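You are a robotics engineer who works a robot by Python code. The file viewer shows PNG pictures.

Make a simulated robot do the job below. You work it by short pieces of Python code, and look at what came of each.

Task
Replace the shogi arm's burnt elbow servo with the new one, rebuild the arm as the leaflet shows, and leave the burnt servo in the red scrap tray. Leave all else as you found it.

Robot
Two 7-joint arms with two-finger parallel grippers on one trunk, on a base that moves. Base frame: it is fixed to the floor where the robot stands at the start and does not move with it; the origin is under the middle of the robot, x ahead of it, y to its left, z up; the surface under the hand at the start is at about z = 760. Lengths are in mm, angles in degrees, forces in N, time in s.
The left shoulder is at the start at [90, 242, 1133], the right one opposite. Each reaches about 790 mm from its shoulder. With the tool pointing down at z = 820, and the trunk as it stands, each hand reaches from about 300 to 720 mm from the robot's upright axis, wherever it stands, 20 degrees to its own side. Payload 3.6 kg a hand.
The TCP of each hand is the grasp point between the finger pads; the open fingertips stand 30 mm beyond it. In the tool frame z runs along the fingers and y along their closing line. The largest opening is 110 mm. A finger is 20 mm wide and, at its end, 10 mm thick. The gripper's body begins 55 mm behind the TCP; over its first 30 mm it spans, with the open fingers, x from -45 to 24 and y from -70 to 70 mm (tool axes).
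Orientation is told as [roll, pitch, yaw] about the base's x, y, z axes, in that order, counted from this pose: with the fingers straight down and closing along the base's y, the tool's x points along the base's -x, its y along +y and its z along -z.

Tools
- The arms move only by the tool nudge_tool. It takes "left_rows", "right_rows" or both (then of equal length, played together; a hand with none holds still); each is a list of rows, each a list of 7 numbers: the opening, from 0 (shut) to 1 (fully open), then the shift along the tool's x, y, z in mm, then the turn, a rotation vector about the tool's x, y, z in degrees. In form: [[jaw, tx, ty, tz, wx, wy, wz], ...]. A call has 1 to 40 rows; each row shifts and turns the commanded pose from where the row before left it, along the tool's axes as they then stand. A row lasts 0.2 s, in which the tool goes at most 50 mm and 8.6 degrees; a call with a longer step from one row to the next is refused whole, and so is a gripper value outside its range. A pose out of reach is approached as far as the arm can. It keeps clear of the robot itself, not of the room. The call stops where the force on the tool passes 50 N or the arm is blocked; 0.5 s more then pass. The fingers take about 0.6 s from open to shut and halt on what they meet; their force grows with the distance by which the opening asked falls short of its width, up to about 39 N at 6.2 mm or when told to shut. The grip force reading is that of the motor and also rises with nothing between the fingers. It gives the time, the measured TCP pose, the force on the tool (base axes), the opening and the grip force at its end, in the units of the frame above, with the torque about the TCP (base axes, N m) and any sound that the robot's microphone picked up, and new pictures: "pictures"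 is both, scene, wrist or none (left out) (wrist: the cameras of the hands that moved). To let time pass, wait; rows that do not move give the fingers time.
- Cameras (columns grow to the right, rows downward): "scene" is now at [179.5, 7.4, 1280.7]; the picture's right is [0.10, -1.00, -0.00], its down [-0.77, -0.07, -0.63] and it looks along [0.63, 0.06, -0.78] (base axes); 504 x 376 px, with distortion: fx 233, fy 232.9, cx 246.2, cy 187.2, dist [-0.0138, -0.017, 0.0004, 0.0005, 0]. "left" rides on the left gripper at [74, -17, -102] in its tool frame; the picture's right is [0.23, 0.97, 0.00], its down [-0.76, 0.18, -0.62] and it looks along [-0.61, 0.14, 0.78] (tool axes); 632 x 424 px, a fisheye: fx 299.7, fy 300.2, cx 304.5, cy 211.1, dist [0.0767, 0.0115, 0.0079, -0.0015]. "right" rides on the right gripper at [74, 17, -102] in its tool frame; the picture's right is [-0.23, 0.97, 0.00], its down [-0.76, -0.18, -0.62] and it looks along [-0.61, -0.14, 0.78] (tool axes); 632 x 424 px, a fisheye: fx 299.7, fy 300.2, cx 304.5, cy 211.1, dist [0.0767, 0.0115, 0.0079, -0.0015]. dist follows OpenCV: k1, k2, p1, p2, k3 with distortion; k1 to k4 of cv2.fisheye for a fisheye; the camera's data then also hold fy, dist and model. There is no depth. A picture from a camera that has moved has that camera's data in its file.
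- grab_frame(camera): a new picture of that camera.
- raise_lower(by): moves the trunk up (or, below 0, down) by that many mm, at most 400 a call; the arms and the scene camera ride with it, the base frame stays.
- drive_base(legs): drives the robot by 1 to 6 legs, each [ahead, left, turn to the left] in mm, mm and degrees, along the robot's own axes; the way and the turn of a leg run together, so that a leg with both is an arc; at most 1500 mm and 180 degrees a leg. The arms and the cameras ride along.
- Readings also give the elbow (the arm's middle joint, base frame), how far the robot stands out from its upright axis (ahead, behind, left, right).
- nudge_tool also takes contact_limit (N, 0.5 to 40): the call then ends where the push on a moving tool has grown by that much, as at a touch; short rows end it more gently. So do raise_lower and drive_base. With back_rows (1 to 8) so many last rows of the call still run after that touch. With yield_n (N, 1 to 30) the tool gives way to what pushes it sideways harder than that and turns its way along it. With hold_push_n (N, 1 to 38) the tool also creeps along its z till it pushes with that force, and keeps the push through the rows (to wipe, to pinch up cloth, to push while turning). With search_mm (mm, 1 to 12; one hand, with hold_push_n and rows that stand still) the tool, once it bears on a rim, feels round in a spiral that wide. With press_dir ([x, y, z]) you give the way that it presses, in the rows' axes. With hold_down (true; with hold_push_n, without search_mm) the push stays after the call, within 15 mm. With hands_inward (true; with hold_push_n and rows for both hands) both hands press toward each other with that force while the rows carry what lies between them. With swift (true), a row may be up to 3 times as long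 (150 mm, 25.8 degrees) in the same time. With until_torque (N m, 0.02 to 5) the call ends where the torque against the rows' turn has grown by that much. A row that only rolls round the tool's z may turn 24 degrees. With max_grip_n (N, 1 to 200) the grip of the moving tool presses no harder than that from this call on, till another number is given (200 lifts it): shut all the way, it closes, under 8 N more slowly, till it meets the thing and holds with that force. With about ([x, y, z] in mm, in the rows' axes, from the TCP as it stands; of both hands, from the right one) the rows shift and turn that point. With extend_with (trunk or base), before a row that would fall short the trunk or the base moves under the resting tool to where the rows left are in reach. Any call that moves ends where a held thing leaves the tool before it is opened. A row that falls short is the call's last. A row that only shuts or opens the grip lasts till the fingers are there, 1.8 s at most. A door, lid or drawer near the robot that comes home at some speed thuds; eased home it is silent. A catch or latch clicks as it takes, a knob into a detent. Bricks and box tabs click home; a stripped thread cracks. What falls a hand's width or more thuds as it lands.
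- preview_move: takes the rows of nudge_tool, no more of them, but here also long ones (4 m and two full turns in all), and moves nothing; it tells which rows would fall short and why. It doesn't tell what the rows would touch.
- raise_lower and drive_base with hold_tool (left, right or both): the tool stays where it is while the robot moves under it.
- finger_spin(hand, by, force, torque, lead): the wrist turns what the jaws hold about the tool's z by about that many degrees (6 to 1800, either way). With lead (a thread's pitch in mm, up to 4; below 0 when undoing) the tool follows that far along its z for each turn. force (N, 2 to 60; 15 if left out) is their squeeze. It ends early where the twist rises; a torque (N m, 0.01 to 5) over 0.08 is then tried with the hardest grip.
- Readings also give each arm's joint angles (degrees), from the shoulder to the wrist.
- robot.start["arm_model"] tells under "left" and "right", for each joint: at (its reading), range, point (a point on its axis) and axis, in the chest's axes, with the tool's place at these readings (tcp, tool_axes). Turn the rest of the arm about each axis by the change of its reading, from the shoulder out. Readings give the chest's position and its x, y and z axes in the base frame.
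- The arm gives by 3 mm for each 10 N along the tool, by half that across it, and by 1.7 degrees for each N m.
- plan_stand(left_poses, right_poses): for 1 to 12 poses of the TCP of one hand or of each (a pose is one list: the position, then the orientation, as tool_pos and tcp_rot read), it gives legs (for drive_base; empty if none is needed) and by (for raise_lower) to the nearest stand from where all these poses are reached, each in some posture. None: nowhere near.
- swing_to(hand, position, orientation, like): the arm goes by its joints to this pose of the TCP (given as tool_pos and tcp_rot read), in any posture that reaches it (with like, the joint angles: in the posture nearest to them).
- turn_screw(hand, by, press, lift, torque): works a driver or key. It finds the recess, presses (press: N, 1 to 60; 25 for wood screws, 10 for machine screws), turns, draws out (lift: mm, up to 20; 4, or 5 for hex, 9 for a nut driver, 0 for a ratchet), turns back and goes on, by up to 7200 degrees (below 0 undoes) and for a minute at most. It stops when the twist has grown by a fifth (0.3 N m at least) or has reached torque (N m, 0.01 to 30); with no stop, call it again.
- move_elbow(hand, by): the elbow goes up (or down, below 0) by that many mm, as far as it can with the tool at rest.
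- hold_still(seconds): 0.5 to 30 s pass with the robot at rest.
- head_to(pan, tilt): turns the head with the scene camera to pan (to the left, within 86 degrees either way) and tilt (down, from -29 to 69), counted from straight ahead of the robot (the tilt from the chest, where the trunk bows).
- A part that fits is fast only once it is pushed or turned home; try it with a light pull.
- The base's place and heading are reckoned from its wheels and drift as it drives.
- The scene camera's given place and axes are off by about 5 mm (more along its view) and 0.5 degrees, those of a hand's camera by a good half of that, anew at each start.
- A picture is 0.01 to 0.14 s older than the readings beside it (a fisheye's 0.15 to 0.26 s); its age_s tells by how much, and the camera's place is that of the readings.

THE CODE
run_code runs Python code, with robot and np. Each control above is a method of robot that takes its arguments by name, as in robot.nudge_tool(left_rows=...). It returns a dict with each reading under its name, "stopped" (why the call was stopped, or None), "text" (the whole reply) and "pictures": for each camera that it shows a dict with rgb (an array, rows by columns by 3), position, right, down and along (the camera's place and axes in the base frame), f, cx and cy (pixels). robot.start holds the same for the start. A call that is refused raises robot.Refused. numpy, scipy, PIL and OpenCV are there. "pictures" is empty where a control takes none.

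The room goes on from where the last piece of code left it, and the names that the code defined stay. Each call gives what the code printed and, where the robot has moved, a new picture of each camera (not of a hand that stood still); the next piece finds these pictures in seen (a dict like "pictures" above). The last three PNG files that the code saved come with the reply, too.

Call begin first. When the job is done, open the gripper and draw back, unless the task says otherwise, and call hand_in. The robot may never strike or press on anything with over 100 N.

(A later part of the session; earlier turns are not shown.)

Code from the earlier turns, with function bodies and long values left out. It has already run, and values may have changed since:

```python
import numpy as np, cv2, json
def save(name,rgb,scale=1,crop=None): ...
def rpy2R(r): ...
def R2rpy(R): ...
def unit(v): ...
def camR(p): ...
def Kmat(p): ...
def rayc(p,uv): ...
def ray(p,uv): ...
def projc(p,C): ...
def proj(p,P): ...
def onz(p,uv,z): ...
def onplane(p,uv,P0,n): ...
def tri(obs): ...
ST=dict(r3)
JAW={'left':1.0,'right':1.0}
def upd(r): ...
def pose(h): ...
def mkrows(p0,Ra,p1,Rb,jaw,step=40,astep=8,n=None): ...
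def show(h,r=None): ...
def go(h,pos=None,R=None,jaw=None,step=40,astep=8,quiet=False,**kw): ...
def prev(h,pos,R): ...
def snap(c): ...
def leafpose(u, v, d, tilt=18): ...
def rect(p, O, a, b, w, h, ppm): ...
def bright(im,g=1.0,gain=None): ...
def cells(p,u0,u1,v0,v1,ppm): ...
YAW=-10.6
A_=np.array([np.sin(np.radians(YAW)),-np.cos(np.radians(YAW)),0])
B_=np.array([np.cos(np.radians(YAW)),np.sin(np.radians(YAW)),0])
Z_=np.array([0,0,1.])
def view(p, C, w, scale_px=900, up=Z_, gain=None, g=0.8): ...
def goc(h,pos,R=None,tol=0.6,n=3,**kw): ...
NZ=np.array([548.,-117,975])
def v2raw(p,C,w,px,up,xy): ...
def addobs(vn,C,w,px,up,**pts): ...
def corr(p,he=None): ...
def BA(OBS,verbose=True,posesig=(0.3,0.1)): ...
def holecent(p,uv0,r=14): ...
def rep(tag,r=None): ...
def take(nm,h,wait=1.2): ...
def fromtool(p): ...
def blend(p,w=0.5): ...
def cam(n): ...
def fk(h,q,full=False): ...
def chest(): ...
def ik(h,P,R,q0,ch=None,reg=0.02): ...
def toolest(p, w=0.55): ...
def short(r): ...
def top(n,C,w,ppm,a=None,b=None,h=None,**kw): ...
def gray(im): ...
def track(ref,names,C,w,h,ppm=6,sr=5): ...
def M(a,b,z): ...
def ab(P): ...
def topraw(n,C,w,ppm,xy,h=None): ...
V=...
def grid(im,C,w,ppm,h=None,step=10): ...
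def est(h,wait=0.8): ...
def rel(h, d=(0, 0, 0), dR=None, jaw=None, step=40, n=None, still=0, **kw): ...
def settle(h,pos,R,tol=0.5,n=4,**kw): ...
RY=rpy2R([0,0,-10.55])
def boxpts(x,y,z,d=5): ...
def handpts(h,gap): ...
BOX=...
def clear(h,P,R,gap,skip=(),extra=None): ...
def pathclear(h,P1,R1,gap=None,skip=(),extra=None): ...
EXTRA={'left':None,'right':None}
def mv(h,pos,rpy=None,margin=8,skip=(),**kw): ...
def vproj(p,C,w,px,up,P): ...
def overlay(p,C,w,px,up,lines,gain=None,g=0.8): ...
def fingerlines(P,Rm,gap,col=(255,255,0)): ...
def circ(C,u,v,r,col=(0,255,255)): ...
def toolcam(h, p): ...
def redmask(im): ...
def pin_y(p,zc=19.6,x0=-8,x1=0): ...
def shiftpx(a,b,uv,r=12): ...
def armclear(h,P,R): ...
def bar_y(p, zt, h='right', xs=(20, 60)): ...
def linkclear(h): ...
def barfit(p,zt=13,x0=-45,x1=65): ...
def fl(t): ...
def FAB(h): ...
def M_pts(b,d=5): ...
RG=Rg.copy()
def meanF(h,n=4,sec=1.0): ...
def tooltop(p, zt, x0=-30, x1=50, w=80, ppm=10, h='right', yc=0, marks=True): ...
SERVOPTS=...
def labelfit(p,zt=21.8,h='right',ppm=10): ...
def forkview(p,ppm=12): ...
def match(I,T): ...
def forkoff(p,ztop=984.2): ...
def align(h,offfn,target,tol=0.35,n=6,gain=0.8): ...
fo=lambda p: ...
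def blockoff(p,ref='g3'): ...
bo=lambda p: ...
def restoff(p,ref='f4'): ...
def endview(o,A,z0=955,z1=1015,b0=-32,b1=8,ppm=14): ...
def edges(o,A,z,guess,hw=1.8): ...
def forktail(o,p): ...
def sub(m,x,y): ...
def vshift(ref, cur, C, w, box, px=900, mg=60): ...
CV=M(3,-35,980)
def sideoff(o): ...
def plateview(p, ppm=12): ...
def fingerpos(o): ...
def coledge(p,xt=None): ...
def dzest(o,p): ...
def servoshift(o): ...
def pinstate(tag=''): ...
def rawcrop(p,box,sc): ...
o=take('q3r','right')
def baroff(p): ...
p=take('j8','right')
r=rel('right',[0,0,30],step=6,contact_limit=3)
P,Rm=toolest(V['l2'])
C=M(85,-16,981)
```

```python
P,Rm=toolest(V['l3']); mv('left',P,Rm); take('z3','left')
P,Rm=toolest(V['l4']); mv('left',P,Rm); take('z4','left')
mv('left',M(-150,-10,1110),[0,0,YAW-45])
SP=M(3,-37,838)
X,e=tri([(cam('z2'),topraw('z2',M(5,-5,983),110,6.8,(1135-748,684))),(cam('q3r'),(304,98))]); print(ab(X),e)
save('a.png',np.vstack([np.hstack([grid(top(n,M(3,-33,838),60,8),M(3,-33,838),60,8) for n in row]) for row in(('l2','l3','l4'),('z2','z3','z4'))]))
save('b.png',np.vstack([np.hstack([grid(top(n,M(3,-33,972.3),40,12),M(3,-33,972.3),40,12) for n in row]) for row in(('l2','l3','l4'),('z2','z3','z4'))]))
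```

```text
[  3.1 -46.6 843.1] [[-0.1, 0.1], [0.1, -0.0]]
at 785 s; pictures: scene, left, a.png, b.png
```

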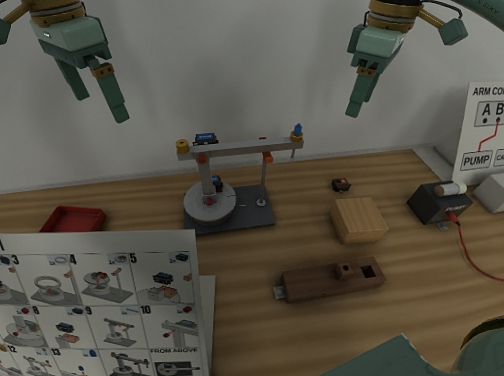

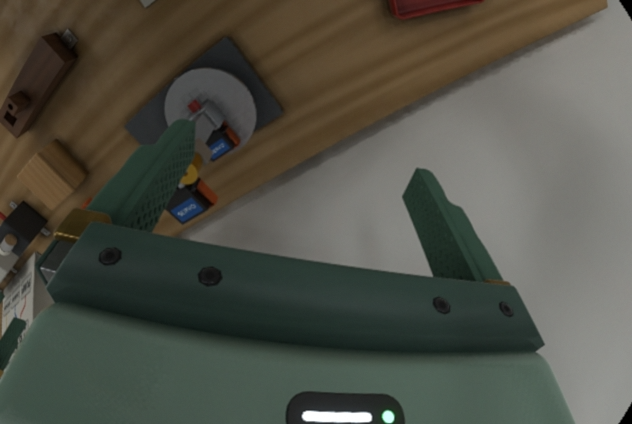

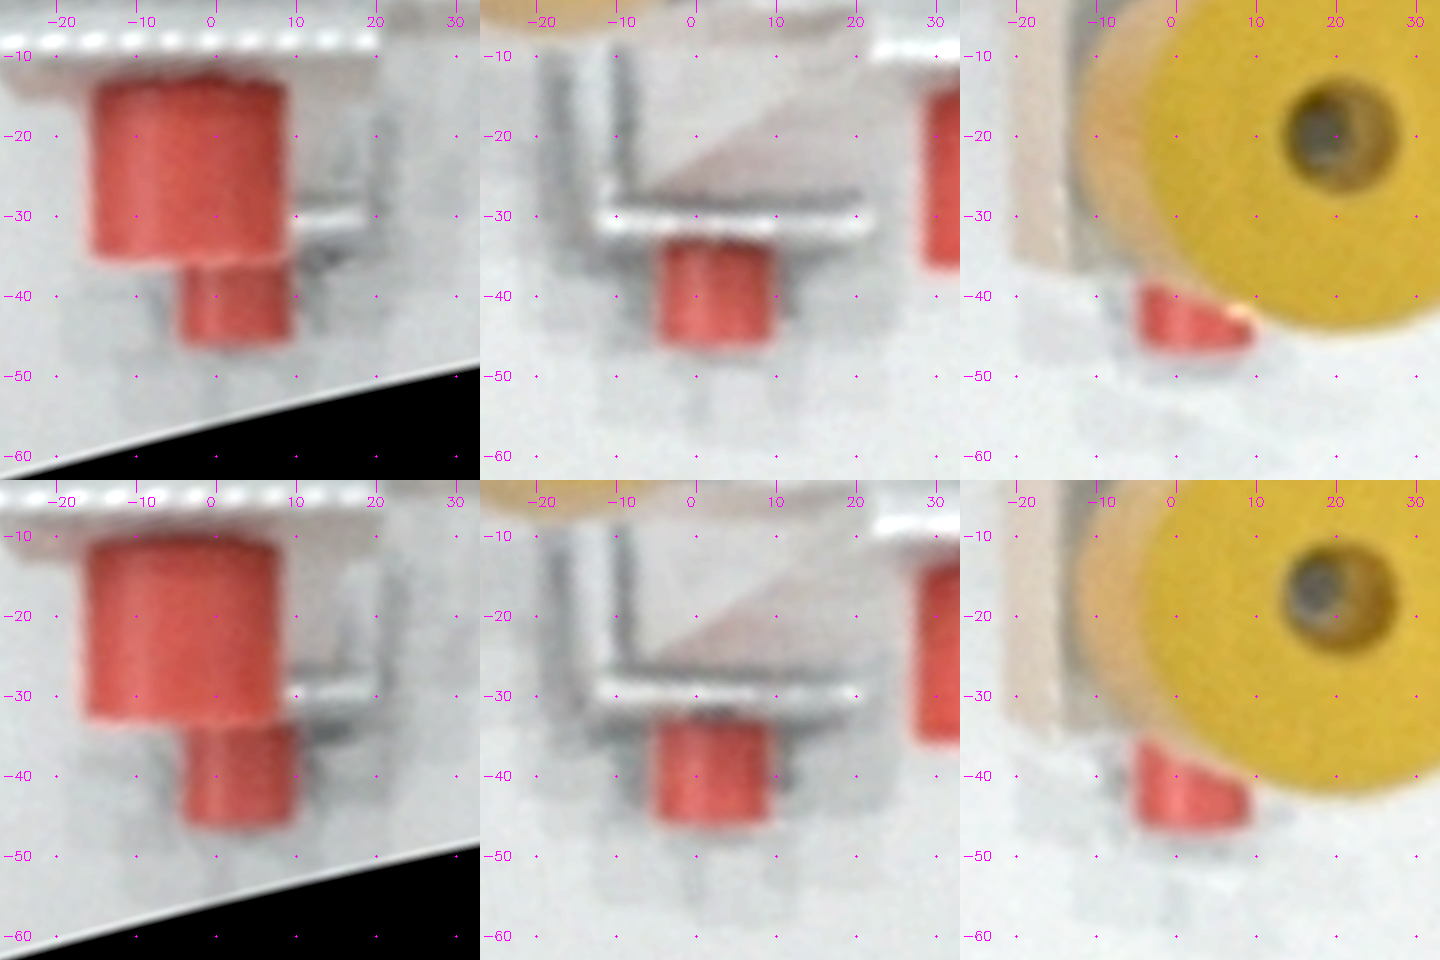

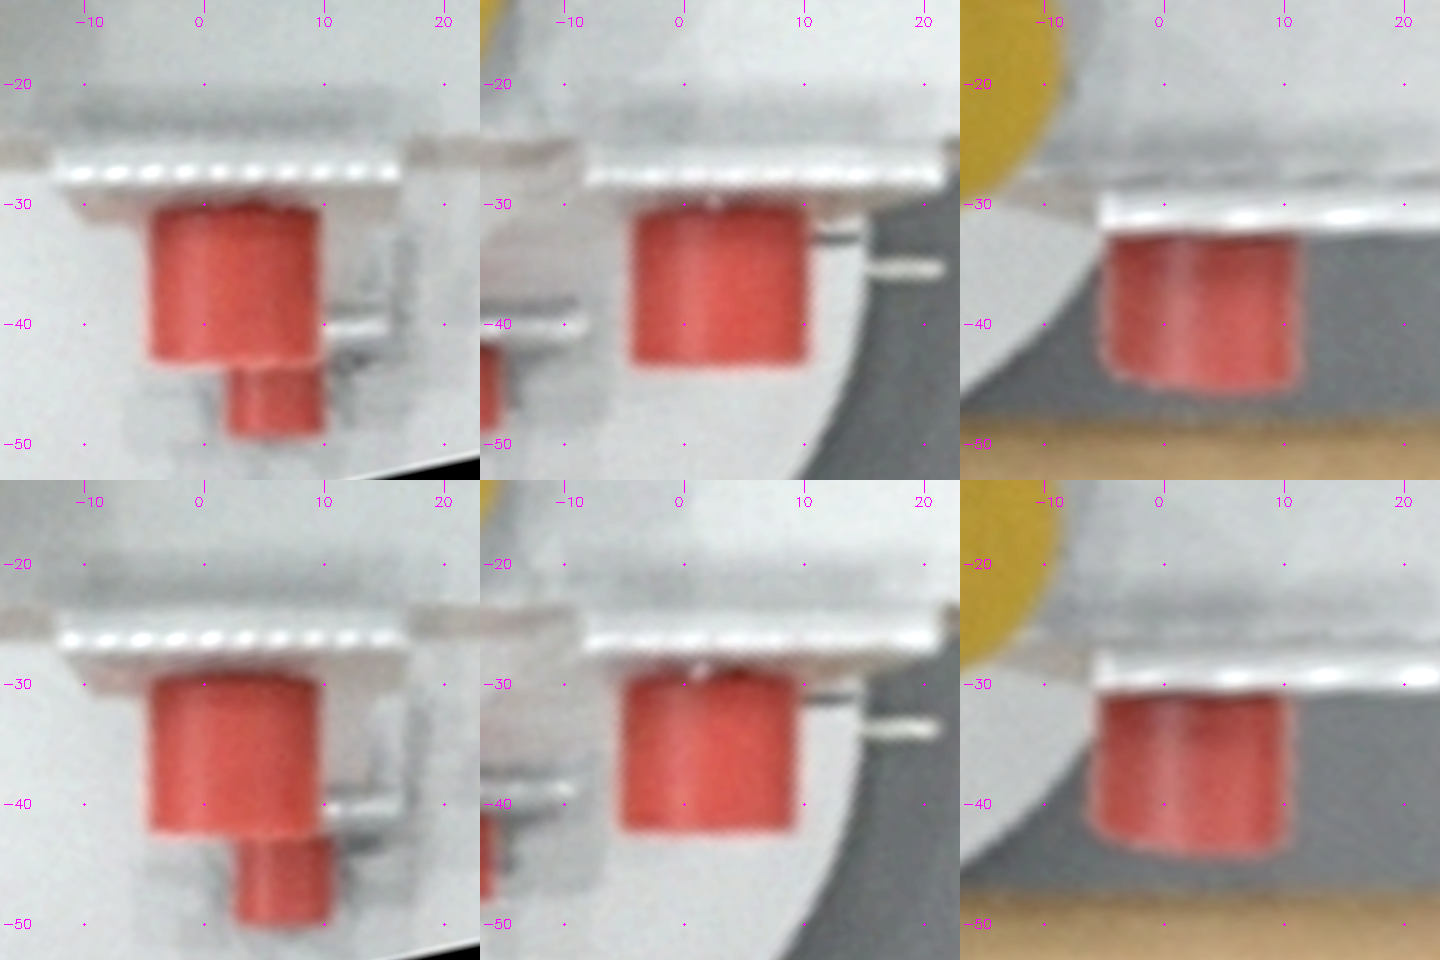

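```python
BOX['stand']=((-450,12),(-400,-185),(760,900))
BOX['turn']=((-62,68),(-81,50),(770,823)); BOX['socket']=((-13,19),(-32,40),(820,856)); BOX['column']=((-8,14),(-27,-4),(820,962))
RPu=rpy2R([0,-35,YAW+35])
corners=np.array([[x,y,30.] for x in(-10,10) for y in(-9,9)])
k=np.argmax((corners@RPu.T)@B_); LEAD=corners[k]; print(LEAD)
def pushpose(b,z=840,a=3): return M(a,b,z)-RPu@LEAD
for b in (-75,-46): print(ab(pushpose(b)),sorted((round(v,1),k_) for k_,v in clear('right',pushpose(b),RPu,0).items())[:4],armclear('right',pushpose(b),RPu))
mv('right',M(200,-130,1070),[0,-10,YAW+35],jaw=0.0,max_grip_n=10)
mv('right',M(60,-130,930),RPu)
mv('right',pushpose(-75,850),RPu,step=20); take('u1','right'); print(linkclear('right'))
save('a.png',np.hstack([view(cam(n),M(3,-40,838),70,500,Z_) for n in('u1','o7','q3r')]))
```

```text
[-10.  -9.  30.]
[  10.2 -101.   858.8] [(np.float64(-1.7), 'stand'), (np.float64(8.8), 'turn'), (np.float64(29.4), 'leaflet'), (np.float64(42.1), 'forearm')] {'leaflet': 28, 'model': 86, 'q': [83.0, 35.0, -93.0, 124.0, 62.0, -88.0, 97.0], 'err': np.float64(0.0)}
[ 10.2 -72.  858.8] [(np.float64(2.3), 'stand'), (np.float64(5.5), 'turn'), (np.float64(13.4), 'socket'), (np.float64(16.3), 'forearm')] {'leaflet': 43, 'model': 71, 'q': [84.0, 35.0, -93.0, 119.0, 63.0, -83.0, 91.0], 'err': np.float64(0.0)}
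Traceback (most recent call last):
  File "code84", line 11, in <module>
    mv('right',pushpose(-75,850),RPu,step=20); take('u1','right'); print(linkclear('right'))
    ~~^^^^^^^^^^^^^^^^^^^^^^^^^^^^^^^^^^^^^^^
  File "code29", line 41, in mv
    assert c[0][0]>=margin,('too close',c)
           ^^^^^^^^^^^^^^^
AssertionError: ('too close', [(0.8, 'stand'), (17.0, 'turn'), (28.5, 'leaflet')])
at 789 s; pictures: scene, right
```

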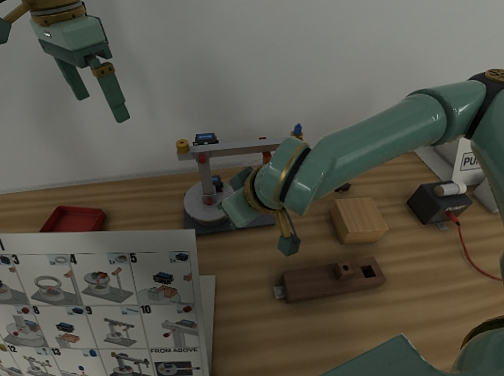

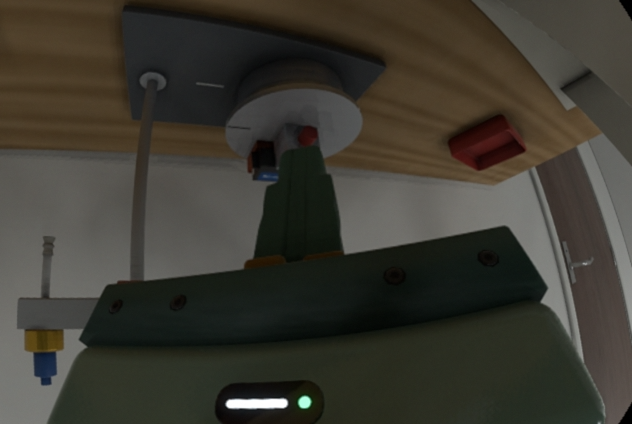

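```python
for uv in ((459,119),(457,173),(575,120),(559,172)): print(uv,ab(onz(cam('f4'),uv,766)))
take('u0','right')
save('a.png',np.hstack([view(cam(n),M(3,-40,838),70,500,Z_) for n in('u0','o7','q3r')]))
save('b.png',bright(V['f4']['rgb'],0.7),3,(400,60,632,330))
```

```text
(459, 119) [  -0.4 -191.5  766. ]
(457, 173) [ -81.1 -194.4  766. ]
(575, 120) [ -23.  -379.1  766. ]
(559, 172) [-110.3 -376.3  766. ]
at 790 s; pictures: scene, a.png, b.png
```

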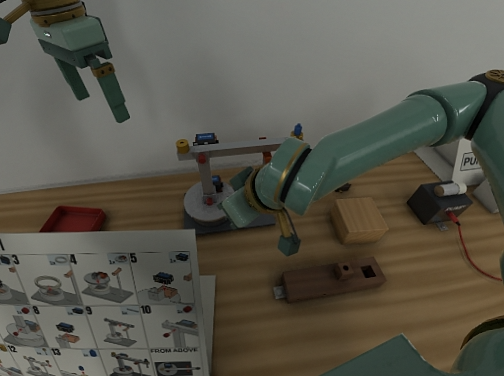

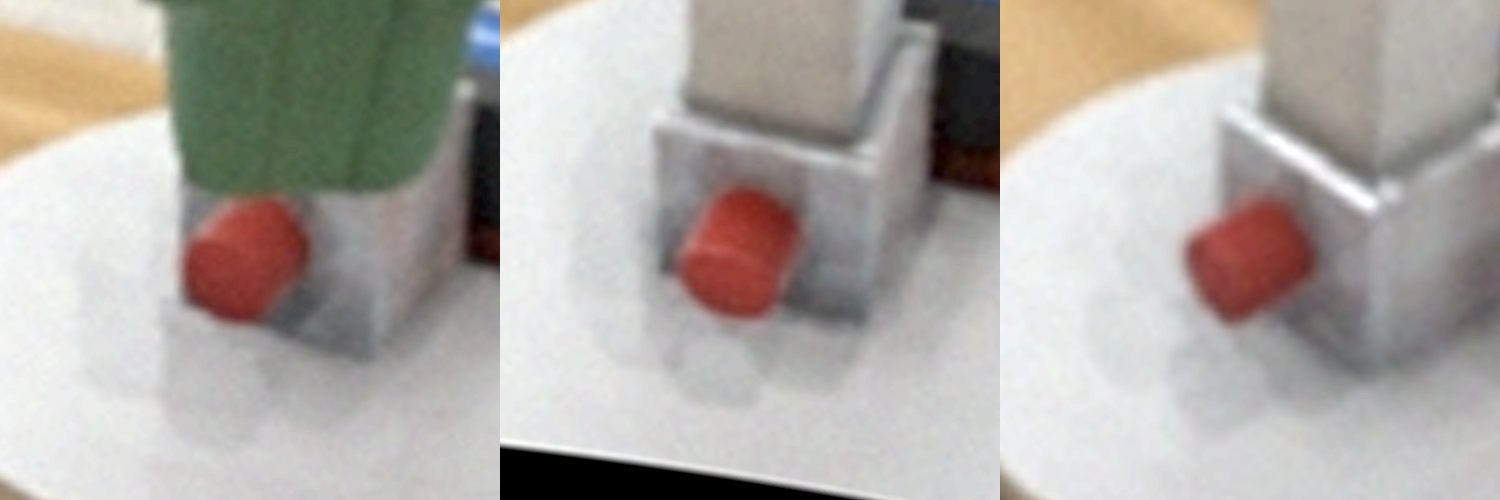

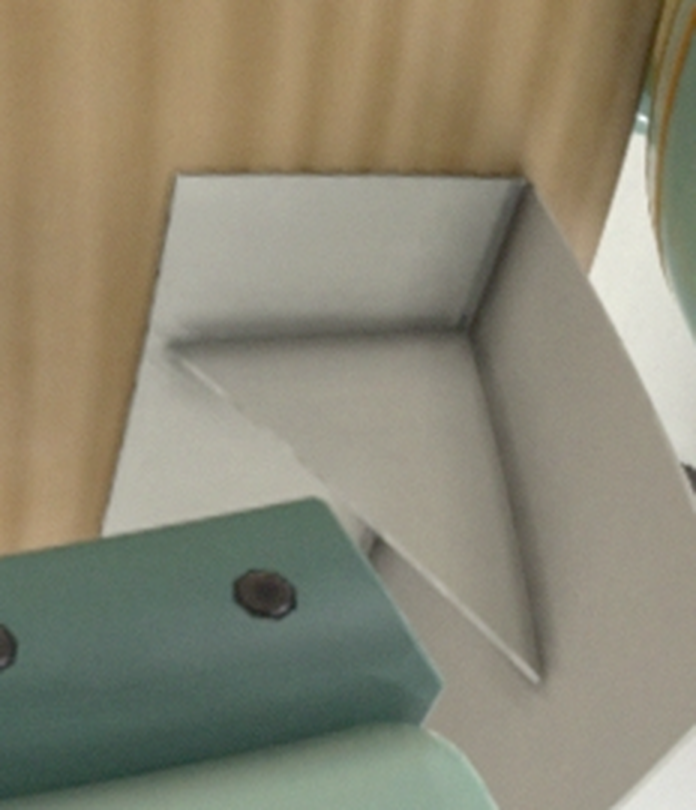

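```python
BOX['stand']=((-450,-72),(-400,-185),(760,1000)); BOX['foot']=((-450,2),(-400,-188),(760,770))
C=M(3,-40,838)
X,e=tri([(cam(n),v2raw(cam(n),C,70,500,Z_,xy)) for n,xy in(('u0',(222,281)),('o7',(223,283)),('q3r',(214,284)))]+[(cam('z3'),topraw('z3',M(3,-33,838),60,8,(712-480,826-480)))]); SPE=ab(X); print(SPE,e)
mv('right',pushpose(-70,850,SPE[0]),RPu,step=20)
mv('right',pushpose(SPE[1]-7,SPE[2]+1,SPE[0]),RPu,step=8,margin=3)
p=take('u1','right'); P,Rm=toolest(p); print(ab(P+Rm@LEAD),linkclear('right'))
P=M(-40,-45,1075); mv('left',P,[0,0,YAW-90],margin=15); o=take('u1l','left')
save('a.png',np.hstack([view(cam('u1'),C,70,700,Z_),grid(top('u1l',M(3,-40,838),70,10),M(3,-40,838),70,10)]))
```

```text
[  2.  -46.1 835.7] [[-0.0, -0.1], [-1.0, -0.8], [0.4, 0.9], [0.4, -0.1]]
Traceback (most recent call last):
  File "code86", line 6, in <module>
    mv('right',pushpose(SPE[1]-7,SPE[2]+1,SPE[0]),RPu,step=8,margin=3)
    ~~^^^^^^^^^^^^^^^^^^^^^^^^^^^^^^^^^^^^^^^^^^^^^^^^^^^^^^^^^^^^^^^^
  File "code29", line 41, in mv
    assert c[0][0]>=margin,('too close',c)
           ^^^^^^^^^^^^^^^
AssertionError: ('too close', [(2.3, 'turn'), (20.5, 'socket'), (24.1, 'forearm')])
at 792 s; pictures: scene, right
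```

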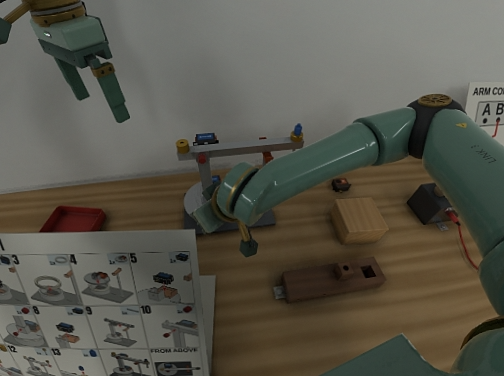

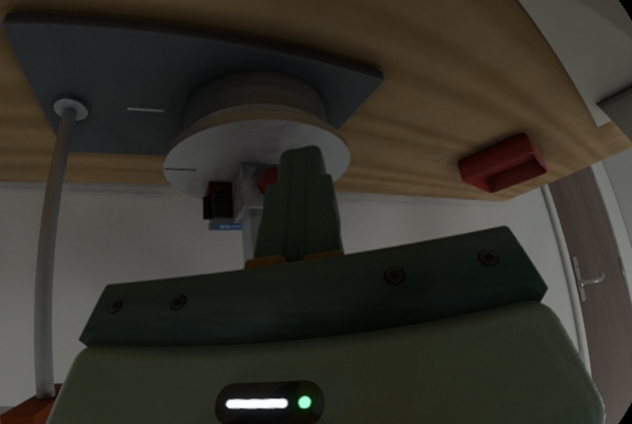

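```python
mv('right',pushpose(SPE[1]-7,838.8,SPE[0]),RPu,step=6,margin=3)
p=take('u1','right'); P,Rm=toolest(p); print(ab(P+Rm@LEAD),linkclear('right'),FAB('right'))
mv('left',M(-40,-30,1075),[0,0,YAW-90],margin=15); o=take('u1l','left'); print(ab(cam(o)['position']))
C=M(3,-40,838)
save('a.png',np.hstack([view(cam('u1'),C,70,700,Z_),view(cam('u1l'),C,70,700,Z_)]))
```

```text
[  1.6 -52.8 839.1] (38, [384.2, -245.4, 1076.8], [92.7, 34.4, -103.3, 120.7, 60.8, -77.3, 97.0]) ('F', [-0.84, 0.15, 0.2], 'T', [-0.05, 0.01, 0.03])
[-109.6  -49.4 1173.9]
at 797 s; pictures: scene, right, left, a.png
```

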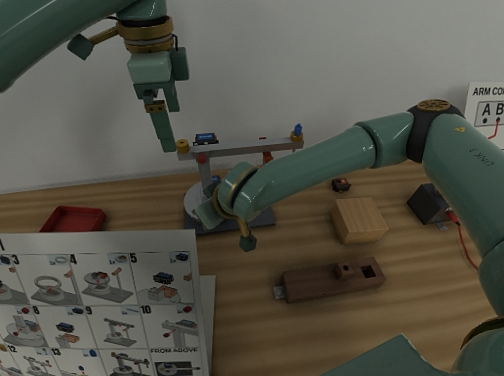

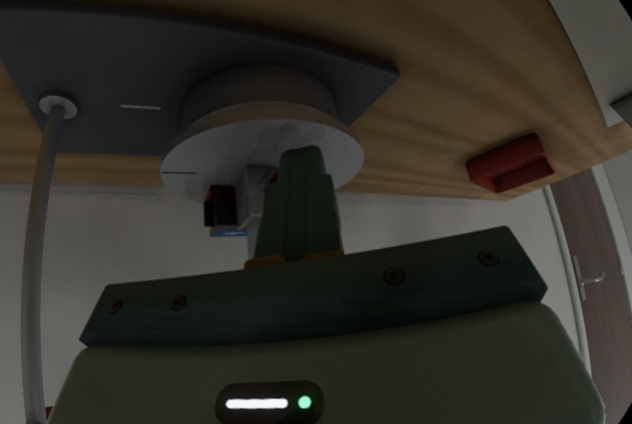

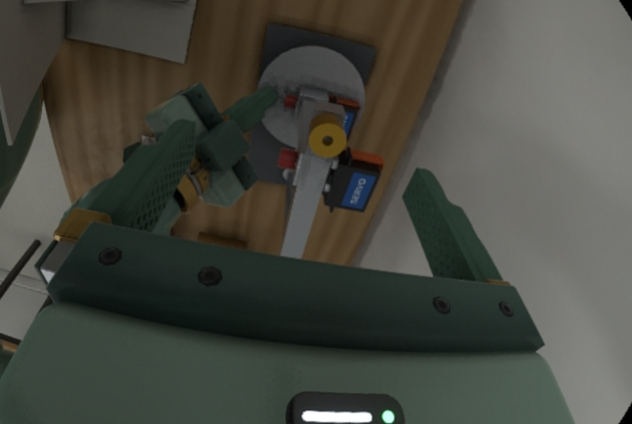

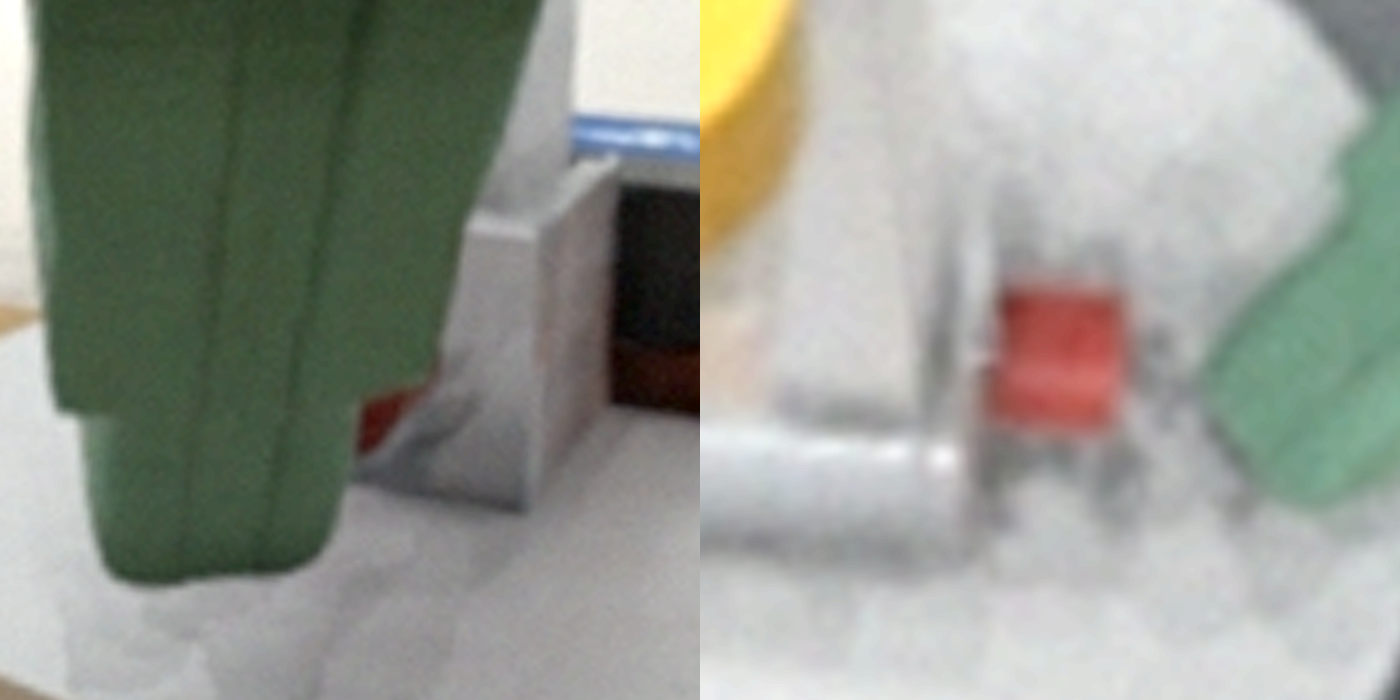

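```python
rel('right',1.5*A_+5*B_,step=1,contact_limit=2.5)
def shpin(o): return fl(vshift('u1l',o,C,70,(360,340,530,580))),fl(vshift('u1l',o,C,70,(100,500,370,700)))
for i in range(5):
    r=rel('right',1.5*B_,step=0.3,contact_limit=2.5)
    p=take('u2','right'); o=take('u2l','left',0.5); P,Rm=toolest(p); print(r['stopped'],ab(P+Rm@LEAD),FAB('right')[1],shpin(o))
    if r['stopped']: break
a=view(cam(o),C,70,700,Z_)
rel('right',-12*B_,step=3); o=take('u3l','left'); print(shpin(o))
save('a.png',np.hstack([view(cam('u1l'),C,50,500,Z_),view(cam('u2l'),C,50,500,Z_),view(cam(o),C,50,500,Z_)]))
```

```text
None [  2.4 -46.6 840.2] [0.28, 0.66, -0.3] ([0.05, 0.05, 0.98], [-0.01, -0.06, 0.99])
None [  2.8 -45.7 839.8] [-0.29, -0.06, -0.2] ([-0.35, 0.09, 0.94], [0.02, -0.01, 0.99])
None [  3.6 -45.  839.4] [-0.01, -0.51, 1.0] ([-0.95, 0.09, 0.92], [-0.06, -0.08, 0.98])
stopped in row 6 (right hand): the force on the tool changed by as much as was asked; the commanded pose now lies on the row's line, as far along as the tool got [  2.4 -44.5 840.7] [-0.33, -1.49, 0.4] ([-1.43, 0.12, 0.94], [-0.47, -0.19, 0.97])
([-0.84, 0.06, 0.95], [0.02, 0.0, 0.99])
at 814 s; pictures: scene, a.png
```

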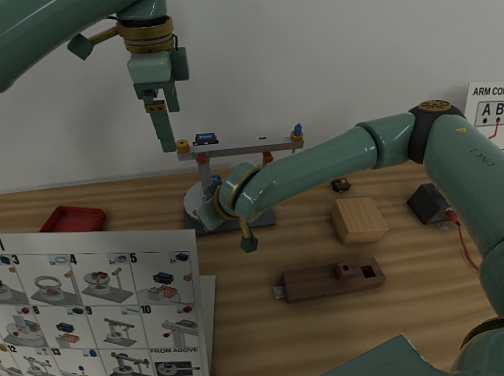

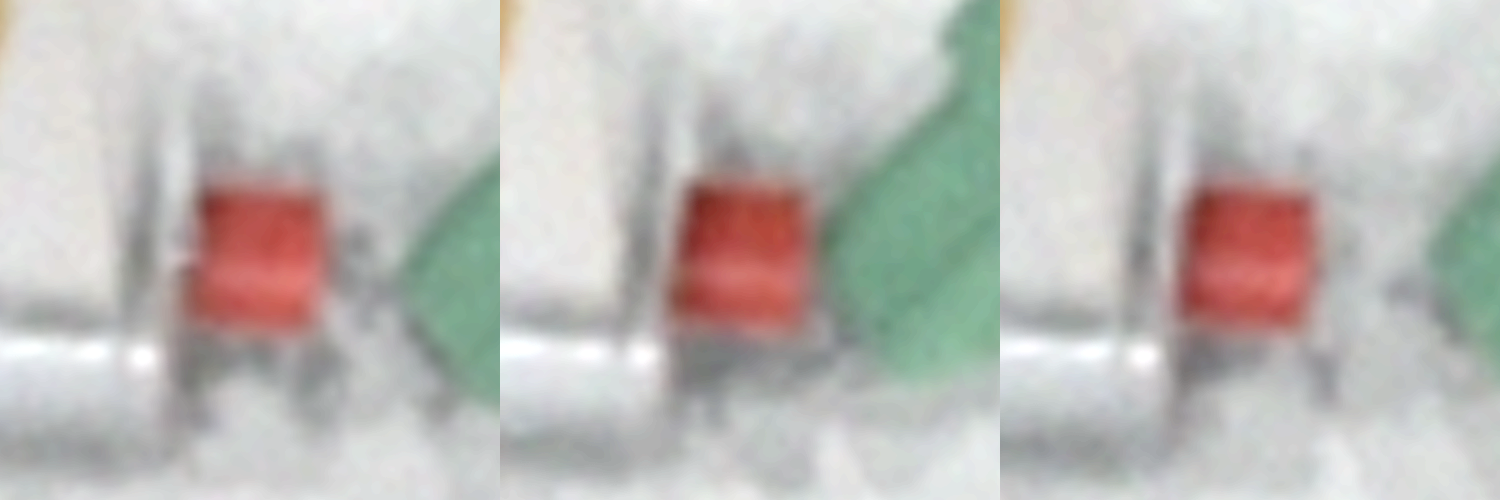

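```python
mv('left',M(-150,-10,1120),[0,0,YAW-45])
mv('right',M(60,-130,930),RPu,step=20,margin=3)
mv('right',M(200,-130,1010),[0,-30,YAW+10],jaw=1.0)
P,Rm=toolest(V['n2']); mv('right',P,Rm); take('z5','right')
save('a.png',np.hstack([view(cam(n),NZ,130,750,Z_) for n in('n2','z5')]))
mv('right',M(260,-120,1080),RY)
mv('right',M(385,10,1000),RY,jaw=58/110)
mv('right',M(385,20,825),RY,step=30)
p=take('y1','right'); P,Rm=toolest(p); print(ab(P))
save('b.png',np.hstack([tooltop(V['t2'],21.8,ppm=9),tooltop(p,P[2]-782.3,ppm=9)]))
```

```text
Traceback (most recent call last):
  File "code89", line 4, in <module>
    mv('right',M(200,-130,1010),[0,-30,YAW+10],jaw=1.0)
    ~~^^^^^^^^^^^^^^^^^^^^^^^^^^^^^^^^^^^^^^^^^^^^^^^^^
  File "code29", line 45, in mv
    assert 'every row is in reach' in t,t
           ^^^^^^^^^^^^^^^^^^^^^^^^^^^^
AssertionError: right hand would fall short: row 2, 3 (row 2: joint 4 at its end (1 is at the shoulder); short by 17.0 mm and 3.0 degrees; the last pose is in reach with the trunk moved by 50.0 mm; with extend_with the robot looks for a place from which the rows are in reach)
at 817 s; pictures: scene, right, left
```

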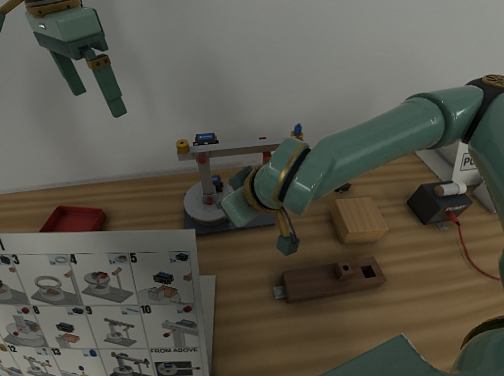

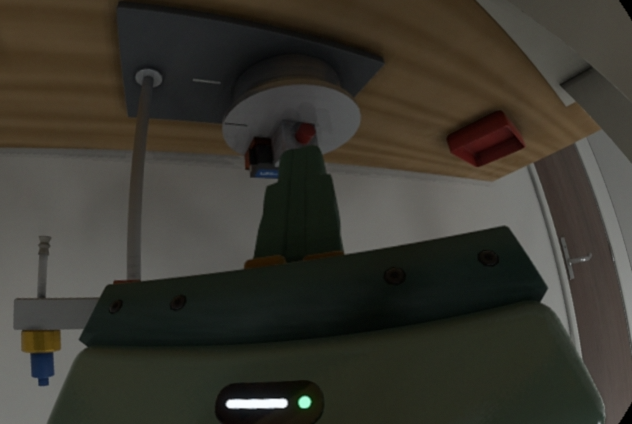

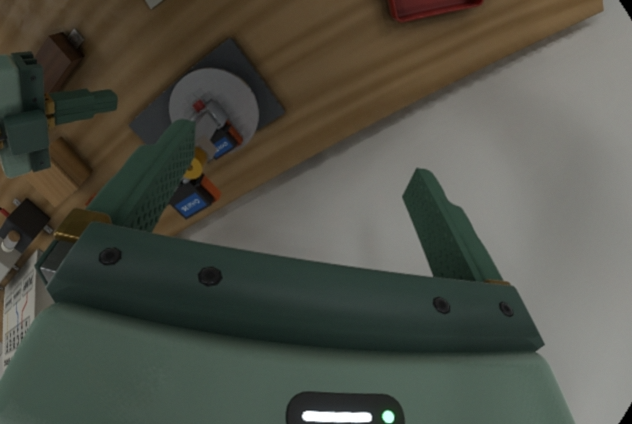

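```python
take('z5','right')
def front(n,a0,a1,z0,z1,b,ppm): return bright(rect(cam(n),M(a0,b,z0),A_,Z_,a1-a0,z1-z0,ppm),0.8)
save('a.png',np.hstack([front(n,165,235,915,1030,-15.5,7) for n in('n2','z5')]+[front(n,165,235,915,1030,-15.5,7) for n in('o7',)]))
mv('right',M(200,-130,1070),[0,-10,YAW+35])
mv('right',M(385,10,1050),RY,jaw=58/110)
mv('right',M(385,20,825),RY,step=30)
p=take('y1','right'); P,Rm=toolest(p); print(ab(P))
save('b.png',np.hstack([tooltop(V['t2'],21.8,ppm=9),tooltop(p,P[2]-782.3,ppm=9)]))
```

```text
[390.   19.6 824.3]
at 825 s; pictures: scene, right, a.png, b.png
```

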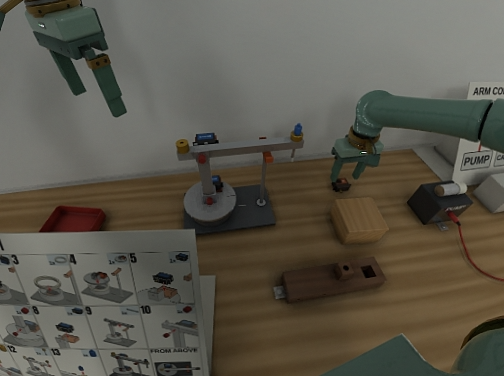

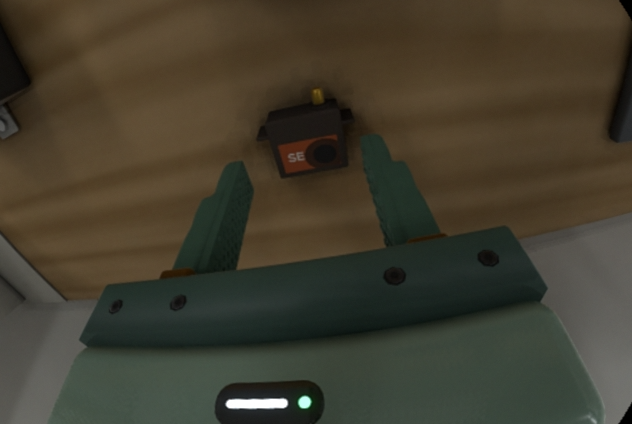

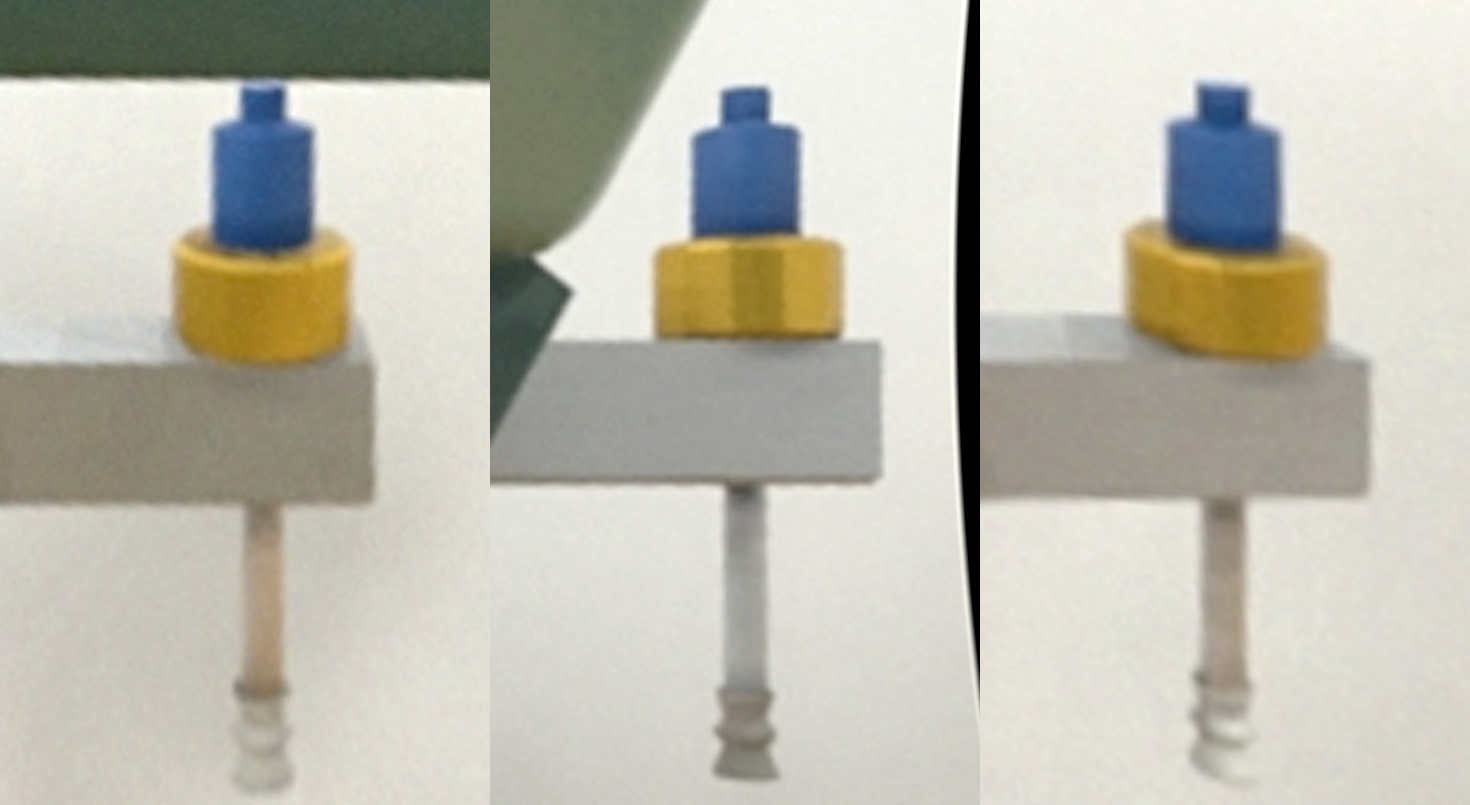

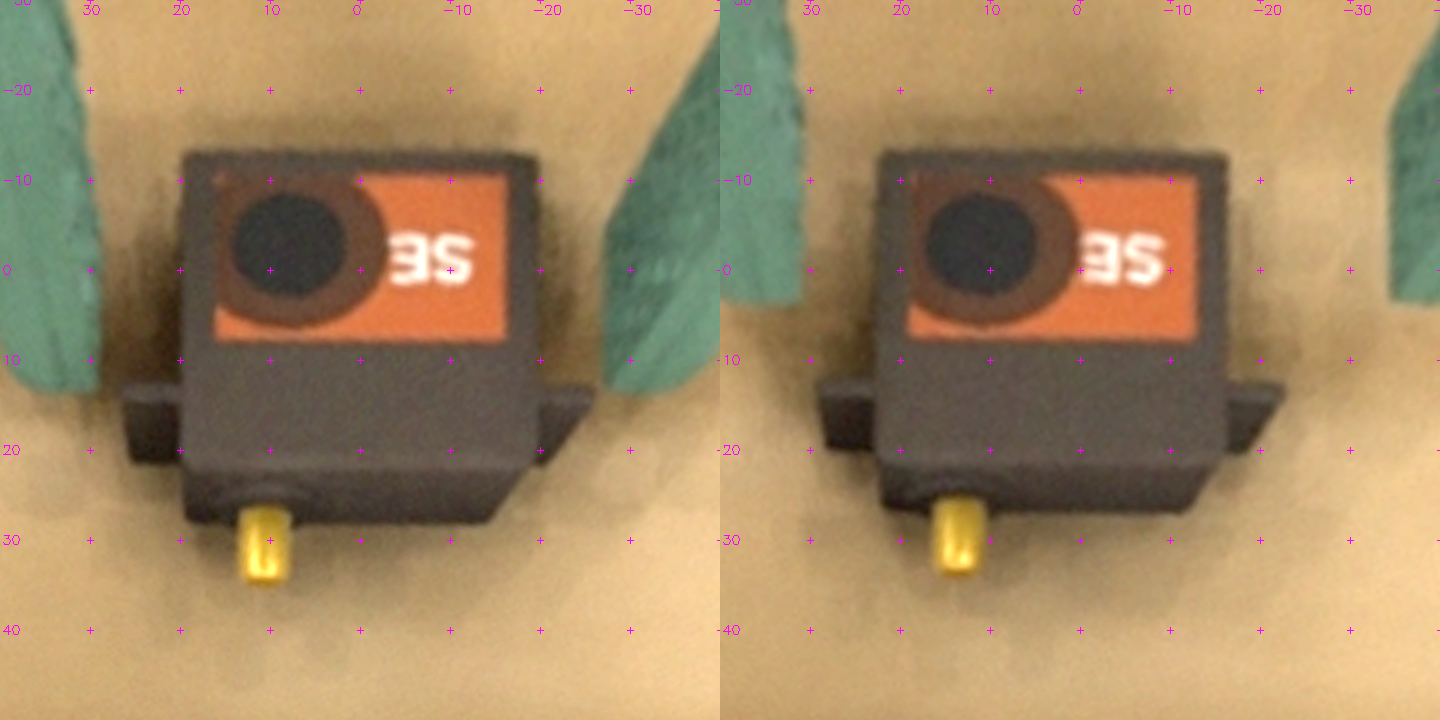

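```python
r=rel('right',-3*A_+Z_*(800-P[2]),step=4,contact_limit=3); print(r['stopped'])
r=rel('right',jaw=0,still=8,max_grip_n=7); r=rel('right',jaw=0,still=3,max_grip_n=25); show('right')
assert 38.5<ST['right_finger_gap']<41
p=take('y2','right'); ZT=toolest(p)[0][2]; print(ZT)
BOX.pop('old'); EXTRA['right']=SERVOPTS-[0,0,4]
rel('right',[0,0,25],step=6)
mv('right',M(385,10,1090),RY,step=35)
mv('right',M(230,-50,1100),rpy2R([0,0,YAW+10]),step=30); print(ST['right_elbow'],ST['right_joint angles'],ST['right_finger_gap'])
mv('left',M(-330,-10,1100),[0,0,YAW]); take('tr1','left'); print(ST['left_elbow'],linkclear('left'))
C=M(-365,0,790)
save('a.png',np.hstack([grid(top(n,C,160,4.5),C,160,4.5,step=20) for n in('tr1','z2')]))
```

```text
None
right t 830.9 pos [ 546.7 -307.1  798.5] rot [ -0.1   0.3 -10.6] F [-0.9  0.4  1. ] T [-0.01, 0.0, -0.02] gap 39.0 gf 20.7 | stopped: None
799.3079079343504
[289.8, -328.1, 1244.0] [135.0, 54.3, -106.5, 102.1, 151.9, -119.8, 87.4] 39.0
[390.4, 506.4, 1229.3] (136, [390.4, 506.4, 1229.3], [120.6, 27.0, -97.9, 54.4, 147.9, -125.9, 61.0])
at 840 s; pictures: scene, right, left, a.png
```

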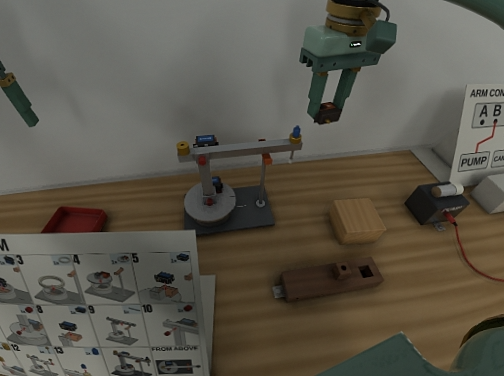

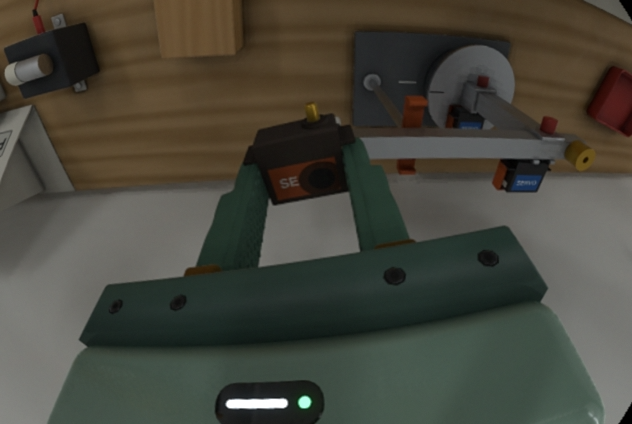

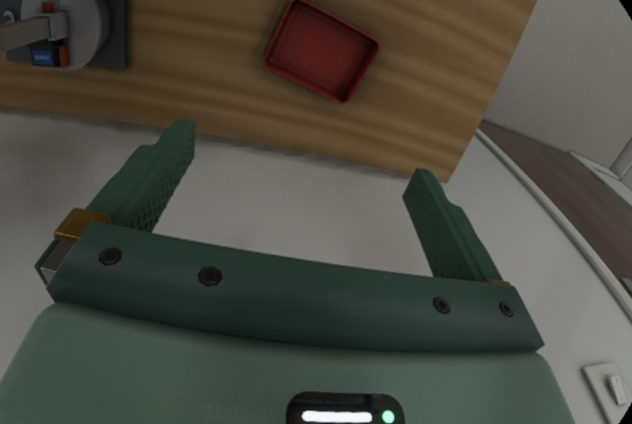

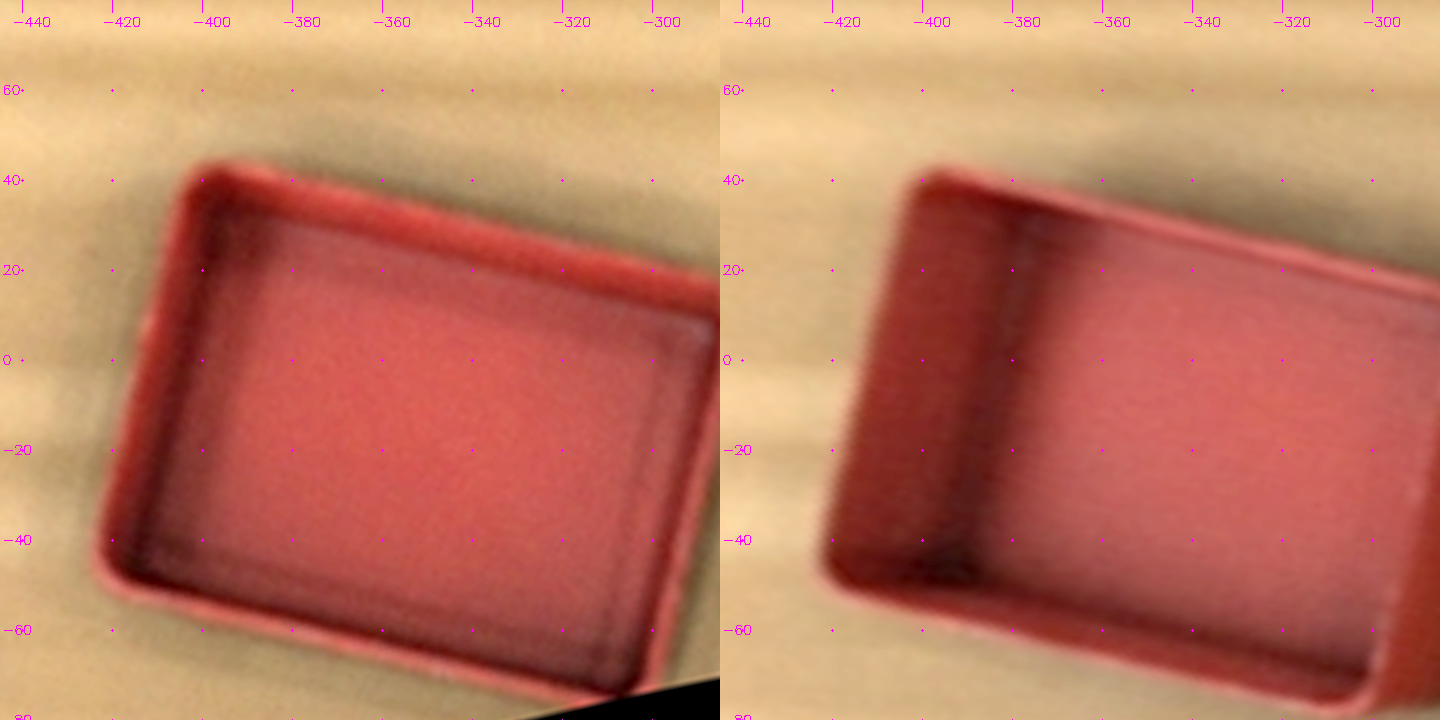

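```python
r=upd(robot.hold_still(seconds=0.5))
print(r['text'])
import inspect
r=robot.grab_frame(camera='scene')
from PIL import Image
Image.fromarray(r['pictures']['scene']['rgb']).resize((1008,752)).save('a.png')
r=robot.grab_frame(camera='left')
Image.fromarray(r['pictures']['left']['rgb']).save('b.png')
r=robot.grab_frame(camera='right')
Image.fromarray(r['pictures']['right']['rgb']).save('c.png')
```

```text
t: 840.6
left_tool_pos: [654.5, 402.8, 1099.1]
left_tcp_rot: [0.2, 0.0, -10.8]
left_force: [-0.7, 0.4, 0.6]
left_mean force: [-0.03, 0.06, 0.28]
left_torque: [0.02, 0.03, 0.0]
left_finger_gap: 110.0
left_grip_force: 0.0
left_joint angles: [120.6, 27.0, -97.9, 54.4, 147.9, -125.9, 61.0]
left_elbow: [390.4, 506.4, 1229.3]
right_tool_pos: [506.5, -142.7, 1098.3]
right_tcp_rot: [0.1, -0.1, -0.4]
right_force: [-0.5, -0.2, -0.8]
right_mean force: [-0.26, 0.18, -0.19]
right_torque: [0.01, 0.0, 0.0]
right_finger_gap: 39.0
right_grip_force: 20.8
right_joint angles: [135.0, 54.3, -106.5, 102.0, 151.9, -119.8, 87.3]
right_elbow: [289.8, -328.1, 1244.0]
trunk travel left (down, up): [-252.0, 511.0]
robot x, y, heading: [23.7, 148.9, 0.2]
stands out: [684.0, 295.0, 425.0, 551.0]
chest position: [96.2, 149.9, 1139.6]
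chest axes: [[0.9809, 0.0001, -0.1947], [0.0, 1.0, 0.0001], [0.1947, -0.0001, 0.9809]]
head pan, tilt: [-20.0, 47.9]
at 841 s; pictures: scene, a.png, b.png, c.png
```

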